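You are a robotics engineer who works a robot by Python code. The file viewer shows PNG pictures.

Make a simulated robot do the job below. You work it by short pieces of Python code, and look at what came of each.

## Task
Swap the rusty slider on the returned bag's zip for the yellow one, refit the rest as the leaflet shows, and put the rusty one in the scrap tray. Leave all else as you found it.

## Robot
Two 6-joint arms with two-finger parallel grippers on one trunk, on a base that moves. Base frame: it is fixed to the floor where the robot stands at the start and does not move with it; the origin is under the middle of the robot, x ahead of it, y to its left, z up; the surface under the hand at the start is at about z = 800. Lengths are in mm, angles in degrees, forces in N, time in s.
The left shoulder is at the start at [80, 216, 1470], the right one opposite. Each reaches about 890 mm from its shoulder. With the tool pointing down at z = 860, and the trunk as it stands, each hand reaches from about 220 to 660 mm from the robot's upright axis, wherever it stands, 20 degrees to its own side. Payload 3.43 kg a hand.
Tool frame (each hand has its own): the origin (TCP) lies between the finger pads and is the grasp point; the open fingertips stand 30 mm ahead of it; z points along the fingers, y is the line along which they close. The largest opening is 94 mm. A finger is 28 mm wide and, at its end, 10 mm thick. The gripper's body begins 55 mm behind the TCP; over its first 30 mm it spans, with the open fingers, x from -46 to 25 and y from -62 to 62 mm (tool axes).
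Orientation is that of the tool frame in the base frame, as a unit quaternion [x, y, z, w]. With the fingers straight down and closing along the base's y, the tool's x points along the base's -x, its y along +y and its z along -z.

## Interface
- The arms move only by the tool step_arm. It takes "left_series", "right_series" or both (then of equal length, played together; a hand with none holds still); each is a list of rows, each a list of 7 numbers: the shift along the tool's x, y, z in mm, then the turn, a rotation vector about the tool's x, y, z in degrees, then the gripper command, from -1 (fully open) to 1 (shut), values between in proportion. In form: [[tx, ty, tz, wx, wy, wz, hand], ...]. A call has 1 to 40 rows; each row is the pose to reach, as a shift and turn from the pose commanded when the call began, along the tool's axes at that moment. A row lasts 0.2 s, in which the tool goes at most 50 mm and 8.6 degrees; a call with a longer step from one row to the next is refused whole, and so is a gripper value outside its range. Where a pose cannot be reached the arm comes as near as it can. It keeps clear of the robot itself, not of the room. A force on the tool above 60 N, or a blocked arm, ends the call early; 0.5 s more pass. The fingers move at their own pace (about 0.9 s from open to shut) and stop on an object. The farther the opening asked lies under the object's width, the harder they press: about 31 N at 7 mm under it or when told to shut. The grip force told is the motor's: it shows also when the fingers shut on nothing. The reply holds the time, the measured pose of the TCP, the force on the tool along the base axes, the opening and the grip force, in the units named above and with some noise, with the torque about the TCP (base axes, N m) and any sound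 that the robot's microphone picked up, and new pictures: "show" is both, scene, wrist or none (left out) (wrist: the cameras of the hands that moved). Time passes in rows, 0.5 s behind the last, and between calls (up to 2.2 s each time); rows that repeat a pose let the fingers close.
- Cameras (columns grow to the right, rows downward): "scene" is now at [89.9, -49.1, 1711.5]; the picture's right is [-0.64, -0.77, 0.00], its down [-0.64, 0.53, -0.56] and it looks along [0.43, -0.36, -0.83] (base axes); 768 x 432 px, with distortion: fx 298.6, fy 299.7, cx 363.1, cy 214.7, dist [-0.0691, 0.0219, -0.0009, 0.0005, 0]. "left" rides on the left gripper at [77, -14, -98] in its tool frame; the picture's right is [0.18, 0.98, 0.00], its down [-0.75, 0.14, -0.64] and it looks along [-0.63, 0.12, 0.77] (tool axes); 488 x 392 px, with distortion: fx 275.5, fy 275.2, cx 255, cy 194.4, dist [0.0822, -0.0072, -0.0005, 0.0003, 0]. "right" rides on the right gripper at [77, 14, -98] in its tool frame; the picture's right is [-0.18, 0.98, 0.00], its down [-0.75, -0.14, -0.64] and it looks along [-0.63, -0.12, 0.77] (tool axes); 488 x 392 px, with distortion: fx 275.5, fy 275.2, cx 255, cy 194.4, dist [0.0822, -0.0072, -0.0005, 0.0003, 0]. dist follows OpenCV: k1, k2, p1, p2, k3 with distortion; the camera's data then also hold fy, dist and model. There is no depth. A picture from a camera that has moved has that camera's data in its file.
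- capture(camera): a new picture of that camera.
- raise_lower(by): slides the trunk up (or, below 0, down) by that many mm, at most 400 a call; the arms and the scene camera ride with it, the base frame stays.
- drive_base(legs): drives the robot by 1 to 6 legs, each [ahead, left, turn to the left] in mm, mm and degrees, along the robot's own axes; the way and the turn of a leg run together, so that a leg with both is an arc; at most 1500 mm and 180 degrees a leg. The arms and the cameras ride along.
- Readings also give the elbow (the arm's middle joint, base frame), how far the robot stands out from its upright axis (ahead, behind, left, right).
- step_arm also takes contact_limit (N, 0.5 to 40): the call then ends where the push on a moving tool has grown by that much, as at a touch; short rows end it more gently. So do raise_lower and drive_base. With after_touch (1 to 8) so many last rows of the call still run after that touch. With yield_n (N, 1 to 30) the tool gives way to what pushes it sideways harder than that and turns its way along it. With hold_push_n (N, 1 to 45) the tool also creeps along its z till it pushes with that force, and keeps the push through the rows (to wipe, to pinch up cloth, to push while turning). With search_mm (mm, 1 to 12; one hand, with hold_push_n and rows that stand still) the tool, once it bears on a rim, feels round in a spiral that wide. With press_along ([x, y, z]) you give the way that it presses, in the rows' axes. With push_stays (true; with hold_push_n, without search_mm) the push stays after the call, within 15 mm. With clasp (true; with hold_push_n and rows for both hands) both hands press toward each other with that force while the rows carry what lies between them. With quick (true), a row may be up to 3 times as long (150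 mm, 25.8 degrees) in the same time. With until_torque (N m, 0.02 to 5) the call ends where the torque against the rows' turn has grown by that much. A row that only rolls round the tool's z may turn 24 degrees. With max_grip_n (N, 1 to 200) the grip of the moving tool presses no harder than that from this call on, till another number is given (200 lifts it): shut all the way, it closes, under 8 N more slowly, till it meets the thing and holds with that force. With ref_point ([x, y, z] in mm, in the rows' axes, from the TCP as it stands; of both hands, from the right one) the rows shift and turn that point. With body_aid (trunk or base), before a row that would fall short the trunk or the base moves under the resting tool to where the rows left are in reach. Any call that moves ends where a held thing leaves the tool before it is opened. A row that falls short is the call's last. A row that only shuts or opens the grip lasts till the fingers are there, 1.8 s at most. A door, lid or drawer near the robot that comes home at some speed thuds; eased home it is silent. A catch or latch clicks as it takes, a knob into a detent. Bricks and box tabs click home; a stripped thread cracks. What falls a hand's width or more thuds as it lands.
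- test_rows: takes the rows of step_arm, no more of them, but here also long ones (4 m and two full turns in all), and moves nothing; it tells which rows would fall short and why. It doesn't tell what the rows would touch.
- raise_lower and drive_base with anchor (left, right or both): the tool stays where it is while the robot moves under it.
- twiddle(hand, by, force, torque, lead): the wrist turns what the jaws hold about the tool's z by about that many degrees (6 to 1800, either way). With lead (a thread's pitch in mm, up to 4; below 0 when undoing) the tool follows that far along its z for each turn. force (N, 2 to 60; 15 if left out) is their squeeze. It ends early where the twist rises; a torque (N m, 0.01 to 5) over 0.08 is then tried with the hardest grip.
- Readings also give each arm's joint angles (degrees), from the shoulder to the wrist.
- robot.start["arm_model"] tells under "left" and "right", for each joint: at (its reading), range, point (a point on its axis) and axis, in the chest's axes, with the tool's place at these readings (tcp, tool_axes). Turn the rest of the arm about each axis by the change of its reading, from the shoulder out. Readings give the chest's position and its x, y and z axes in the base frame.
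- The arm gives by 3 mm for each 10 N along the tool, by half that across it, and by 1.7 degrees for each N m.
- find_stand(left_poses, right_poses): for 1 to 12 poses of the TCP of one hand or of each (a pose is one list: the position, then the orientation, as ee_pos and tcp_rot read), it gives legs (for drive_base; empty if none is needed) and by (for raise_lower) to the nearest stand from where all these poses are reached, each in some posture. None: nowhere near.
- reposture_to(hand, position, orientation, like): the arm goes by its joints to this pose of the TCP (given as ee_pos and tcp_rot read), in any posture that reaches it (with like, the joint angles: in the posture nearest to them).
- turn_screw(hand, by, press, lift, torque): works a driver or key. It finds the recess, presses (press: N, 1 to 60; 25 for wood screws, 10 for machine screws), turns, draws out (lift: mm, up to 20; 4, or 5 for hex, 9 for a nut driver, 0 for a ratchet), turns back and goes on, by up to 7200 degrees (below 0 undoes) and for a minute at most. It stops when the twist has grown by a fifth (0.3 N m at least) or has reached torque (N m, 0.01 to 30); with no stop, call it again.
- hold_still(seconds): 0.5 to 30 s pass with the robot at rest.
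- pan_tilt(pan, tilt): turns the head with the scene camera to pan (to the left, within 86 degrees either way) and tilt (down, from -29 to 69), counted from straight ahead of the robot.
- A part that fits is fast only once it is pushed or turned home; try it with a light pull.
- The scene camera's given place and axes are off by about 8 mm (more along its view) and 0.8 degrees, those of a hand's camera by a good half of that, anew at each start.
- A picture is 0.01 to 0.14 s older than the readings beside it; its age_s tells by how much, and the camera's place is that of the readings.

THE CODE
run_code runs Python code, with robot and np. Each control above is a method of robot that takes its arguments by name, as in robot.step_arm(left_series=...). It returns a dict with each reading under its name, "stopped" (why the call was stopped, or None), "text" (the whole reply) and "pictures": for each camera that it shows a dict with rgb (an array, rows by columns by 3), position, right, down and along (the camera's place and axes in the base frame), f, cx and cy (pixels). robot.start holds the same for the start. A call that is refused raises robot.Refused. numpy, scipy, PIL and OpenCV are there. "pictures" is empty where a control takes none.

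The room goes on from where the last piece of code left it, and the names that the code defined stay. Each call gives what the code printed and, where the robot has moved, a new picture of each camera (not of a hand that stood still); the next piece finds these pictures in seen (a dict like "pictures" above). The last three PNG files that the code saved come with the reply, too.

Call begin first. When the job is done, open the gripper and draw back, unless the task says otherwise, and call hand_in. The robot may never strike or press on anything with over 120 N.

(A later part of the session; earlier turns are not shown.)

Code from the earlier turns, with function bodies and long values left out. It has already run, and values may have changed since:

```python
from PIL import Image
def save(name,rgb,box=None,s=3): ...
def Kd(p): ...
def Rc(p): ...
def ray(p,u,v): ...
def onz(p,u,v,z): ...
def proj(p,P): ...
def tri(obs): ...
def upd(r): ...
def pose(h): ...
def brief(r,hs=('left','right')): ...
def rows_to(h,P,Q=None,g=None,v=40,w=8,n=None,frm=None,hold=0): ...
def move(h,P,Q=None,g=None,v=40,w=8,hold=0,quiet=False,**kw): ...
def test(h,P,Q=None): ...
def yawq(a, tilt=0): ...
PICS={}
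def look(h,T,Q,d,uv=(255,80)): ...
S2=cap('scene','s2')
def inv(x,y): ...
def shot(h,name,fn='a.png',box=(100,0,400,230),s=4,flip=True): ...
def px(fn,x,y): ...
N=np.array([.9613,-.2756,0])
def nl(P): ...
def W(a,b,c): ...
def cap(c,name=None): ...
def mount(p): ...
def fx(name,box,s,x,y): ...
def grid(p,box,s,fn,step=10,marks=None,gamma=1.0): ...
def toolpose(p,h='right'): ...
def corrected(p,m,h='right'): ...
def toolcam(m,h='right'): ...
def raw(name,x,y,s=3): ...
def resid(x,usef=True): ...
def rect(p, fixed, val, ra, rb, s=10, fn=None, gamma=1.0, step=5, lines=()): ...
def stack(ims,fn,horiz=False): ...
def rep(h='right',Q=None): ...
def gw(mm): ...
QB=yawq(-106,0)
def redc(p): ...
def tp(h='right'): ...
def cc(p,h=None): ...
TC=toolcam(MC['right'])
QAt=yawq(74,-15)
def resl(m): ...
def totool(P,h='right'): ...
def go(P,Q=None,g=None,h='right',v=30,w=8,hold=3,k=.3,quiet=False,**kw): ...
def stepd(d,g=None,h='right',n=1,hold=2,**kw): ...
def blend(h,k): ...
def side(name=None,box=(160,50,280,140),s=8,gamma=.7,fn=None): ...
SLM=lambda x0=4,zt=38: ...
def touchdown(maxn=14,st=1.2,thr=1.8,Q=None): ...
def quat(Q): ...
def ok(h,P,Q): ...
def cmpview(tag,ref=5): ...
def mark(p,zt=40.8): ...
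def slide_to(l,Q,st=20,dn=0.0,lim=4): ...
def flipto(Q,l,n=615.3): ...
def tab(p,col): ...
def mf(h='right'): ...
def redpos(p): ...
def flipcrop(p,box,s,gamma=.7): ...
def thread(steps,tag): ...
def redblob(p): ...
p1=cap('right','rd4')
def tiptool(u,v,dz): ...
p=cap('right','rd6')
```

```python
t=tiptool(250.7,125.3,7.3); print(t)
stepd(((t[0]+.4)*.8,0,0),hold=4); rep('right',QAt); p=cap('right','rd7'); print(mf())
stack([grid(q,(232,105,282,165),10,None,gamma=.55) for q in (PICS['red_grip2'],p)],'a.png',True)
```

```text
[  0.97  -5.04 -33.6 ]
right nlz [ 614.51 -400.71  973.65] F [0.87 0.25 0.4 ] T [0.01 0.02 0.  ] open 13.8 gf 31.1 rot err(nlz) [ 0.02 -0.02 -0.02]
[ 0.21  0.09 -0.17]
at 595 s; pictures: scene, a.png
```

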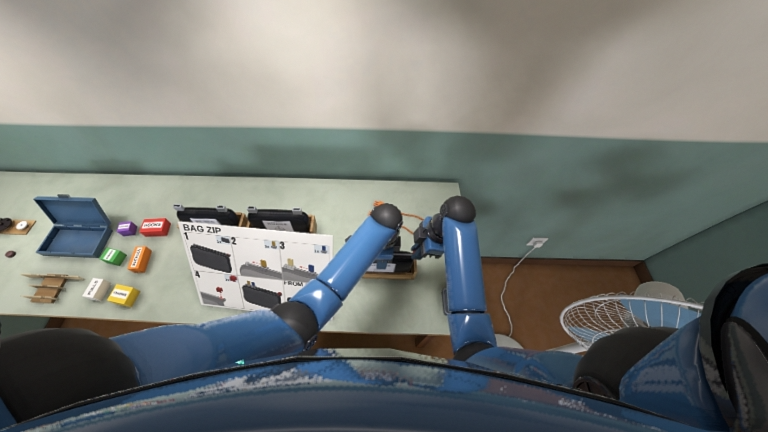

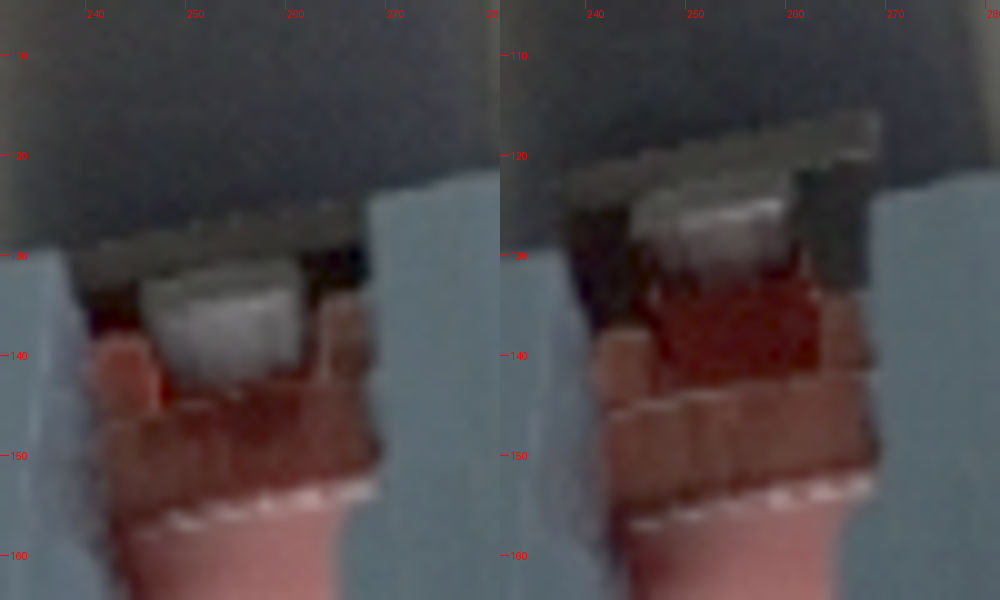

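```python
ims=[grid(PICS['red_grip2'],(235,115,275,160),5,None,gamma=.55)]
for i in range(6):
    r=stepd((0,0,-1.5),n=2,hold=4); rep('right',QAt); print('    ',mf(),'left',mf('left'))
    ims.append(grid(cap('right'),(235,115,275,160),5,None,gamma=.55))
    if mf()[2]>9 or 'heard' in r['text']: break
stack(ims,'a.png',True)
```

```text
right nlz [ 614.31 -400.27  973.63] F [ 0.34  0.62 -0.4 ] T [-0.02 -0.05 -0.02] open 13.8 gf 31.3 rot err(nlz) [-0.   -0.06 -0.07]
     [ 0.26 -0.02  0.3 ] left [ 1.12 -2.1   0.39]
right nlz [ 613.9  -399.18  971.23] F [-0.38 -0.84 -0.9 ] T [-0.05  0.02 -0.03] open 13.8 gf 31.2 rot err(nlz) [ 0.03 -0.05 -0.05]
     [-0.02 -0.3   0.04] left [ 0.92 -1.63 -0.01]
right nlz [ 614.07 -399.88  970.7 ] F [ 1.3   0.17 -0.6 ] T [ 0.02 -0.03  0.01] open 13.8 gf 31.0 rot err(nlz) [-0.01 -0.04 -0.08]
     [1.02 0.07 0.23] left [-0.04 -1.68  0.31]
right nlz [ 613.94 -399.67  968.27] F [2.14 0.51 0.1 ] T [ 0.02 -0.07 -0.03] open 13.8 gf 31.1 rot err(nlz) [ 0.09 -0.18 -0.12]
     [ 2.06 -0.02  0.35] left [-0.4  -1.96  0.56]
right nlz [ 614.46 -399.92  967.9 ] F [1.87 0.74 4.6 ] T [ 0.04 -0.07  0.  ] open 13.8 gf 31.5 rot err(nlz) [ 0.13 -0.18 -0.02]
  > heard: snap
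     [0.41 0.49 3.17] left [ 0.74 -3.44 -0.07]
at 602 s; pictures: scene, right, a.png
```

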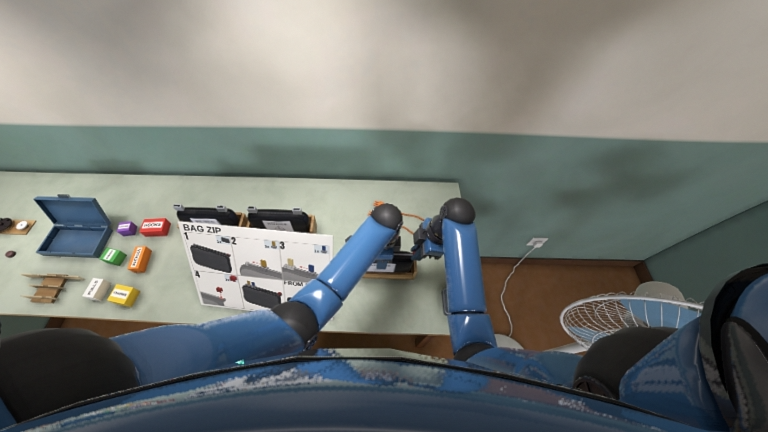

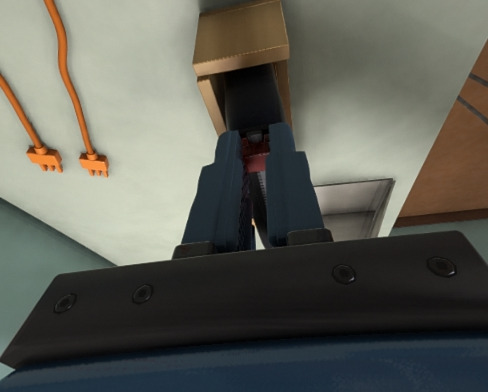

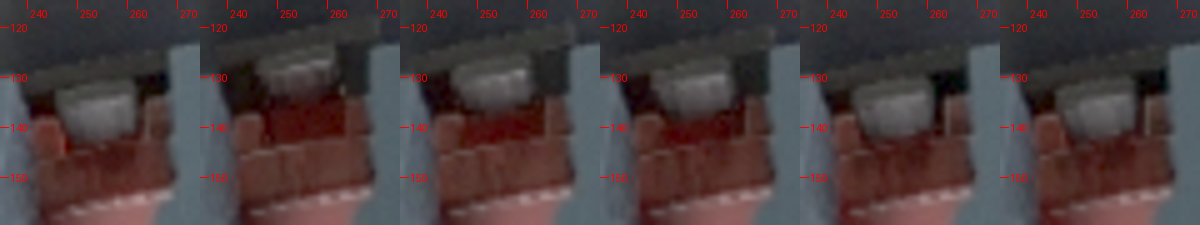

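```python
tot=0
for i in range(4):
    r=stepd((0,0,.8),hold=4); tot+=.8; print(mf(),'heard' in r['text'])
    if mf()[2]<-1.5: break
a=grid(cap('right'),(235,115,275,160),8,None,gamma=.55)
r=stepd((0,0,-(tot-1.0)),hold=4); print(mf(),'heard' in r['text'])
stepd((0,0,0),g=gw(19),hold=2); r=stepd((0,0,0),g=gw(36),hold=3); rep('right')
p=cap('right','rd8')
stack([a,grid(p,(230,115,290,180),6,None,gamma=.55),grid(PICS['r8'],(230,115,290,180),6,None,gamma=.55)],'a.png',True)
go(W(614,-412,1005),QAt,v=10); print(mf('left'))
```

```text
[ 0.15 -1.8   1.33] False
[-1.47 -2.9  -0.38] False
[-1.01 -2.76 -1.85] False
[-0.81 -1.   -0.81] False
right nlz [ 614.53 -399.5   967.94] F [ 0.26 -0.55  0.3 ] T [0.02 0.02 0.  ] open 36.2 gf 0.1
right nlz [ 615.13 -412.86 1004.82] F [-0.89  0.58 -0.7 ] T [-0.01  0.02  0.02] open 36.2 gf 0.0 rot err(nlz) [-0.   -0.04  0.04]
[ 1.05 -0.64 -0.04]
at 610 s; pictures: scene, right, a.png
```

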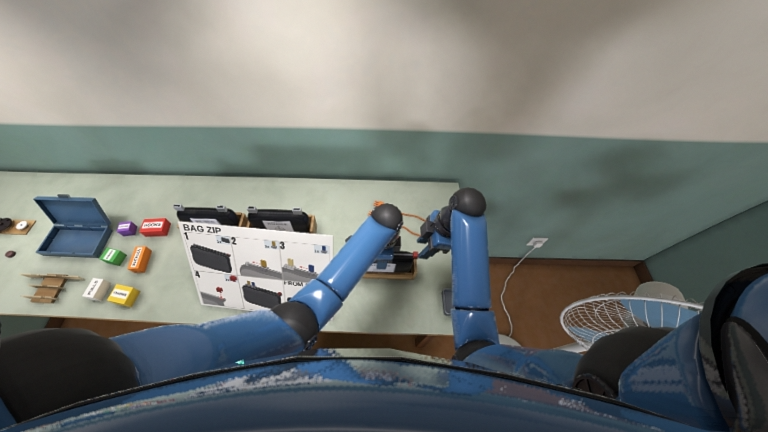

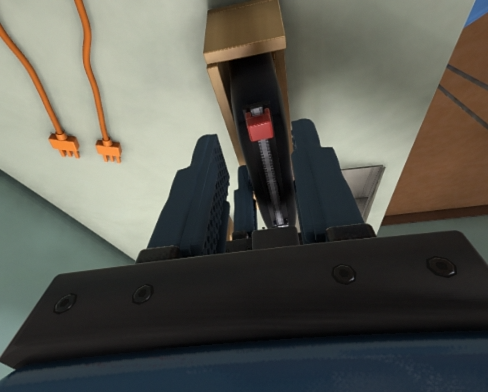

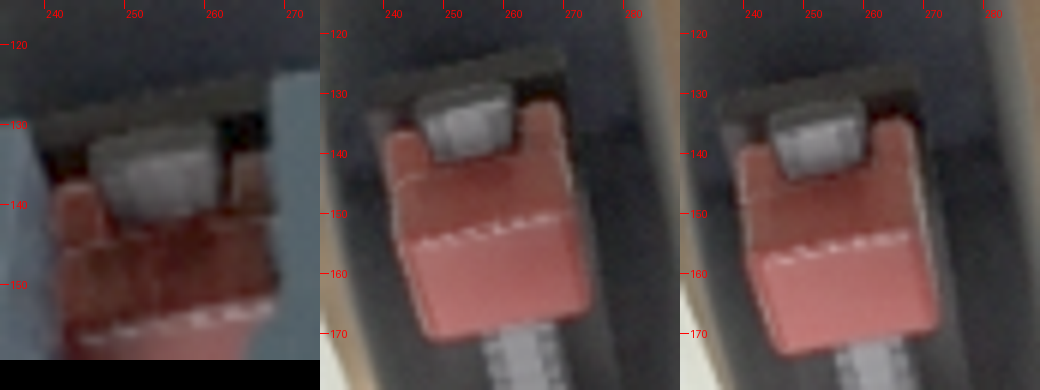

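```python
go(W(600,-470,1025),QAt,quiet=True)
stepd((0,0,0),h='left',g=gw(41),hold=3); stepd((0,0,0),h='left',g=gw(47),hold=3); stepd((0,0,0),h='left',g=gw(70),hold=3)
go(W(617,-295,1025),QB,h='left',v=15)
for P_,Q_ in [(W(490,-300,1030),yawq(-60,-8)),(W(415,-60,1030),yawq(-16,-14))]:
    if not ok('left',P_,Q_): break
    go(P_,Q_,h='left',g=-1)
Qf=yawq(-16,-35); P=look('right',W(616,-310,945),Qf,230,(255,75)); print(nl(P))
go(W(570,-450,1040),yawq(20,-20),g=-1,quiet=True)
if ok('right',P,Qf): go(P,Qf)
p=shot('right','fin1','a.png',box=(60,0,460,170),s=3.5)
```

```text
left nlz [ 615.57 -295.92 1026.92] F [-0.36 -0.21  0.1 ] T [-0.01 -0.03 -0.01] open 70.3 gf 0.0 rot err(nlz) [-0.04  0.16 -0.12]
left nlz [ 492.81 -299.66 1027.64] F [ 0.89  0.15 -0.8 ] T [-0.02  0.02  0.03] open 93.9 gf 0.1 rot err(nlz) [-0.07 -0.06  0.08]
left nlz [ 416.12  -59.8  1029.23] F [0.  0.  0.1] T [ 0.01 -0.01 -0.03] open 93.9 gf 0.1 rot err(nlz) [ 0.11 -0.05  0.28]
[ 557.03 -315.29 1055.26]
right nlz [ 559.01 -312.82 1052.39] F [-0.59  0.25  0.4 ] T [-0.02 -0.02 -0.04] open 93.7 gf 0.0 rot err(nlz) [-0.14 -0.01 -0.14]
at 626 s; pictures: scene, right, left, a.png
```

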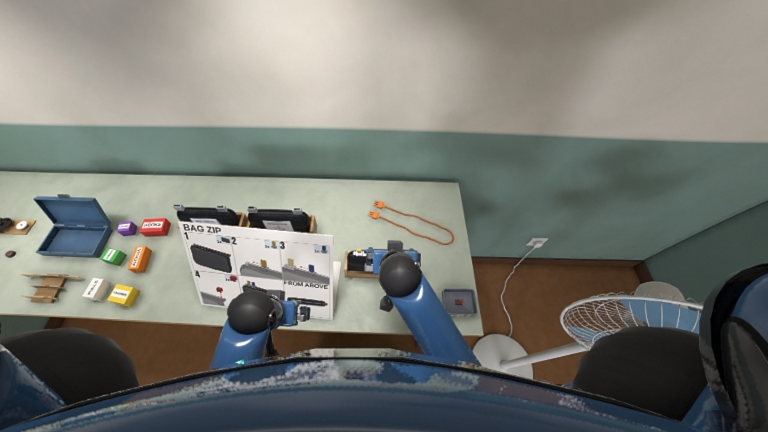

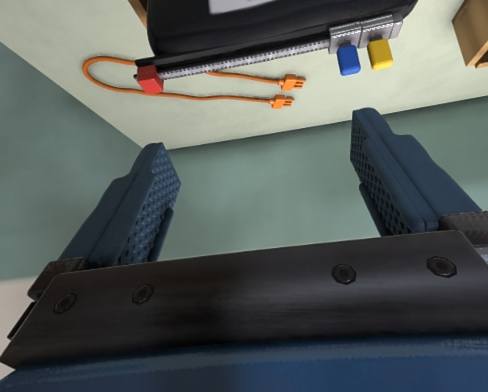

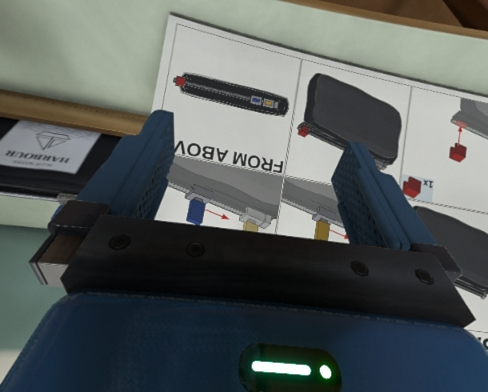

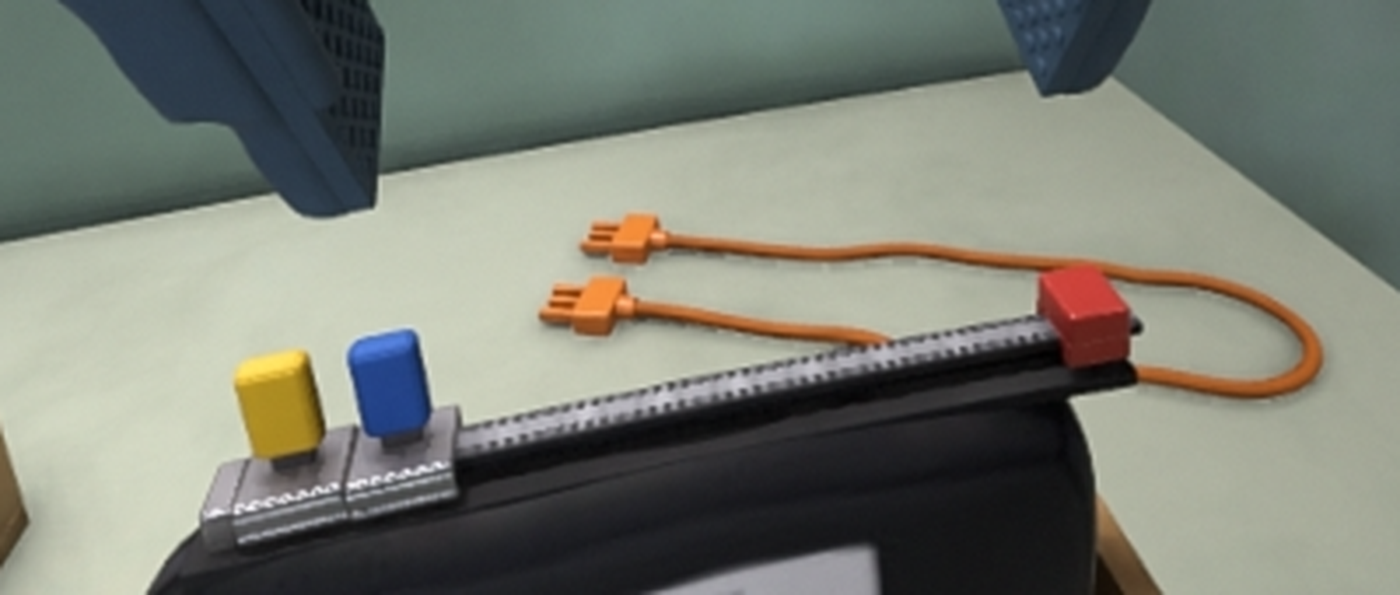

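```python
p=PICS['fin1']; print('red top',nl(onz(cc(p),*px('a.png',1083,291)[1:],947.9)))
if ok('right',W(410,-480,1040),yawq(-16,-14)): go(W(410,-480,1040),yawq(-16,-14))
upd(robot.hold_still(seconds=2))
S=cap('scene','fin'); stack([Image.fromarray(q['rgb'][160:340,0:500]).resize((1500,540),Image.LANCZOS) for q in (S2,S)],'a.png')
```

```text
red top [ 611.38 -392.33  947.9 ]
right nlz [ 410.06 -479.97 1042.8 ] F [-0.34  0.11 -0.4 ] T [-0.01  0.02  0.  ] open 93.7 gf 0.1 rot err(nlz) [ 0.02 -0.06  0.01]
at 630 s; pictures: scene, right, a.png
```

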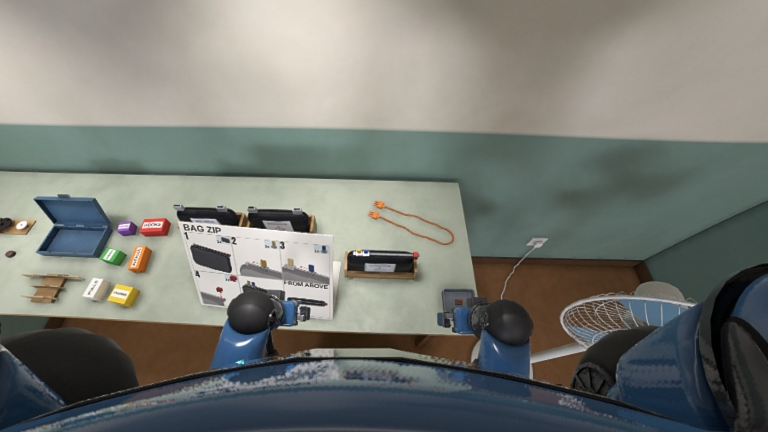

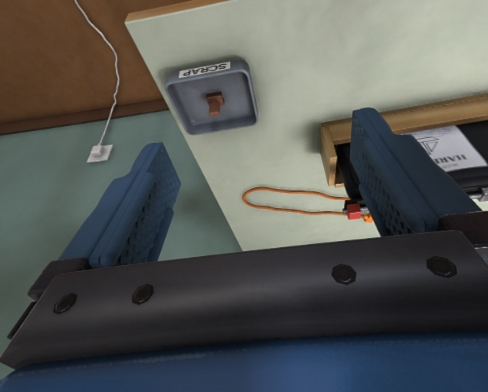

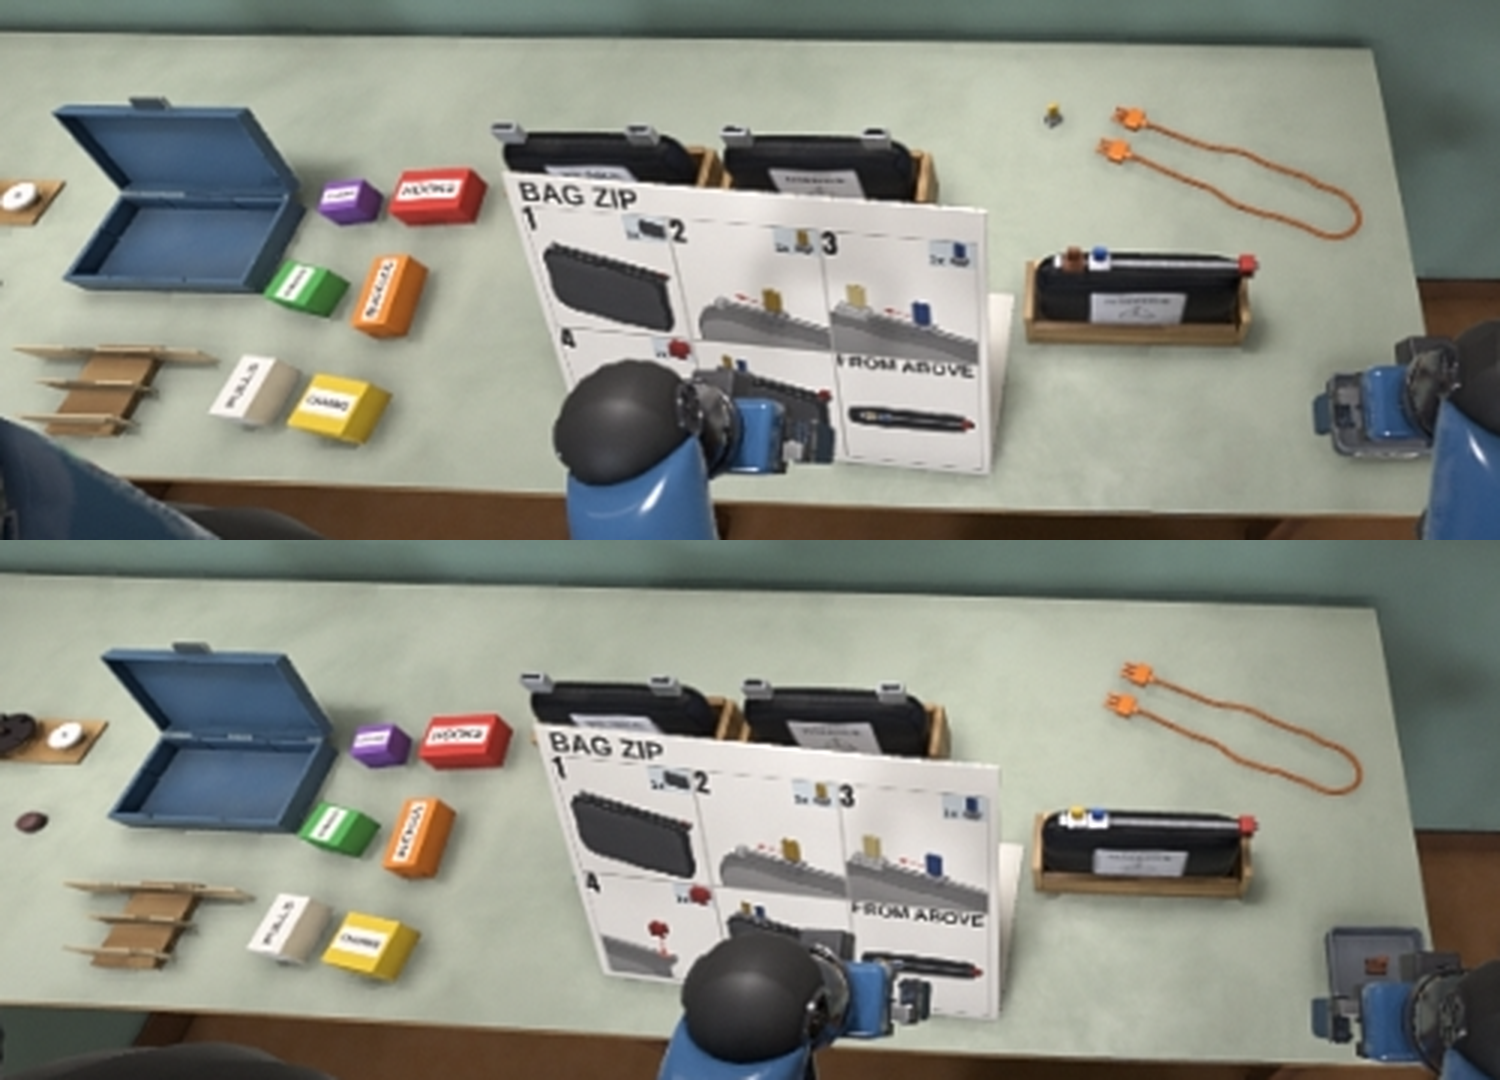

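Request:
hand_in()

```text
Handed in.
```

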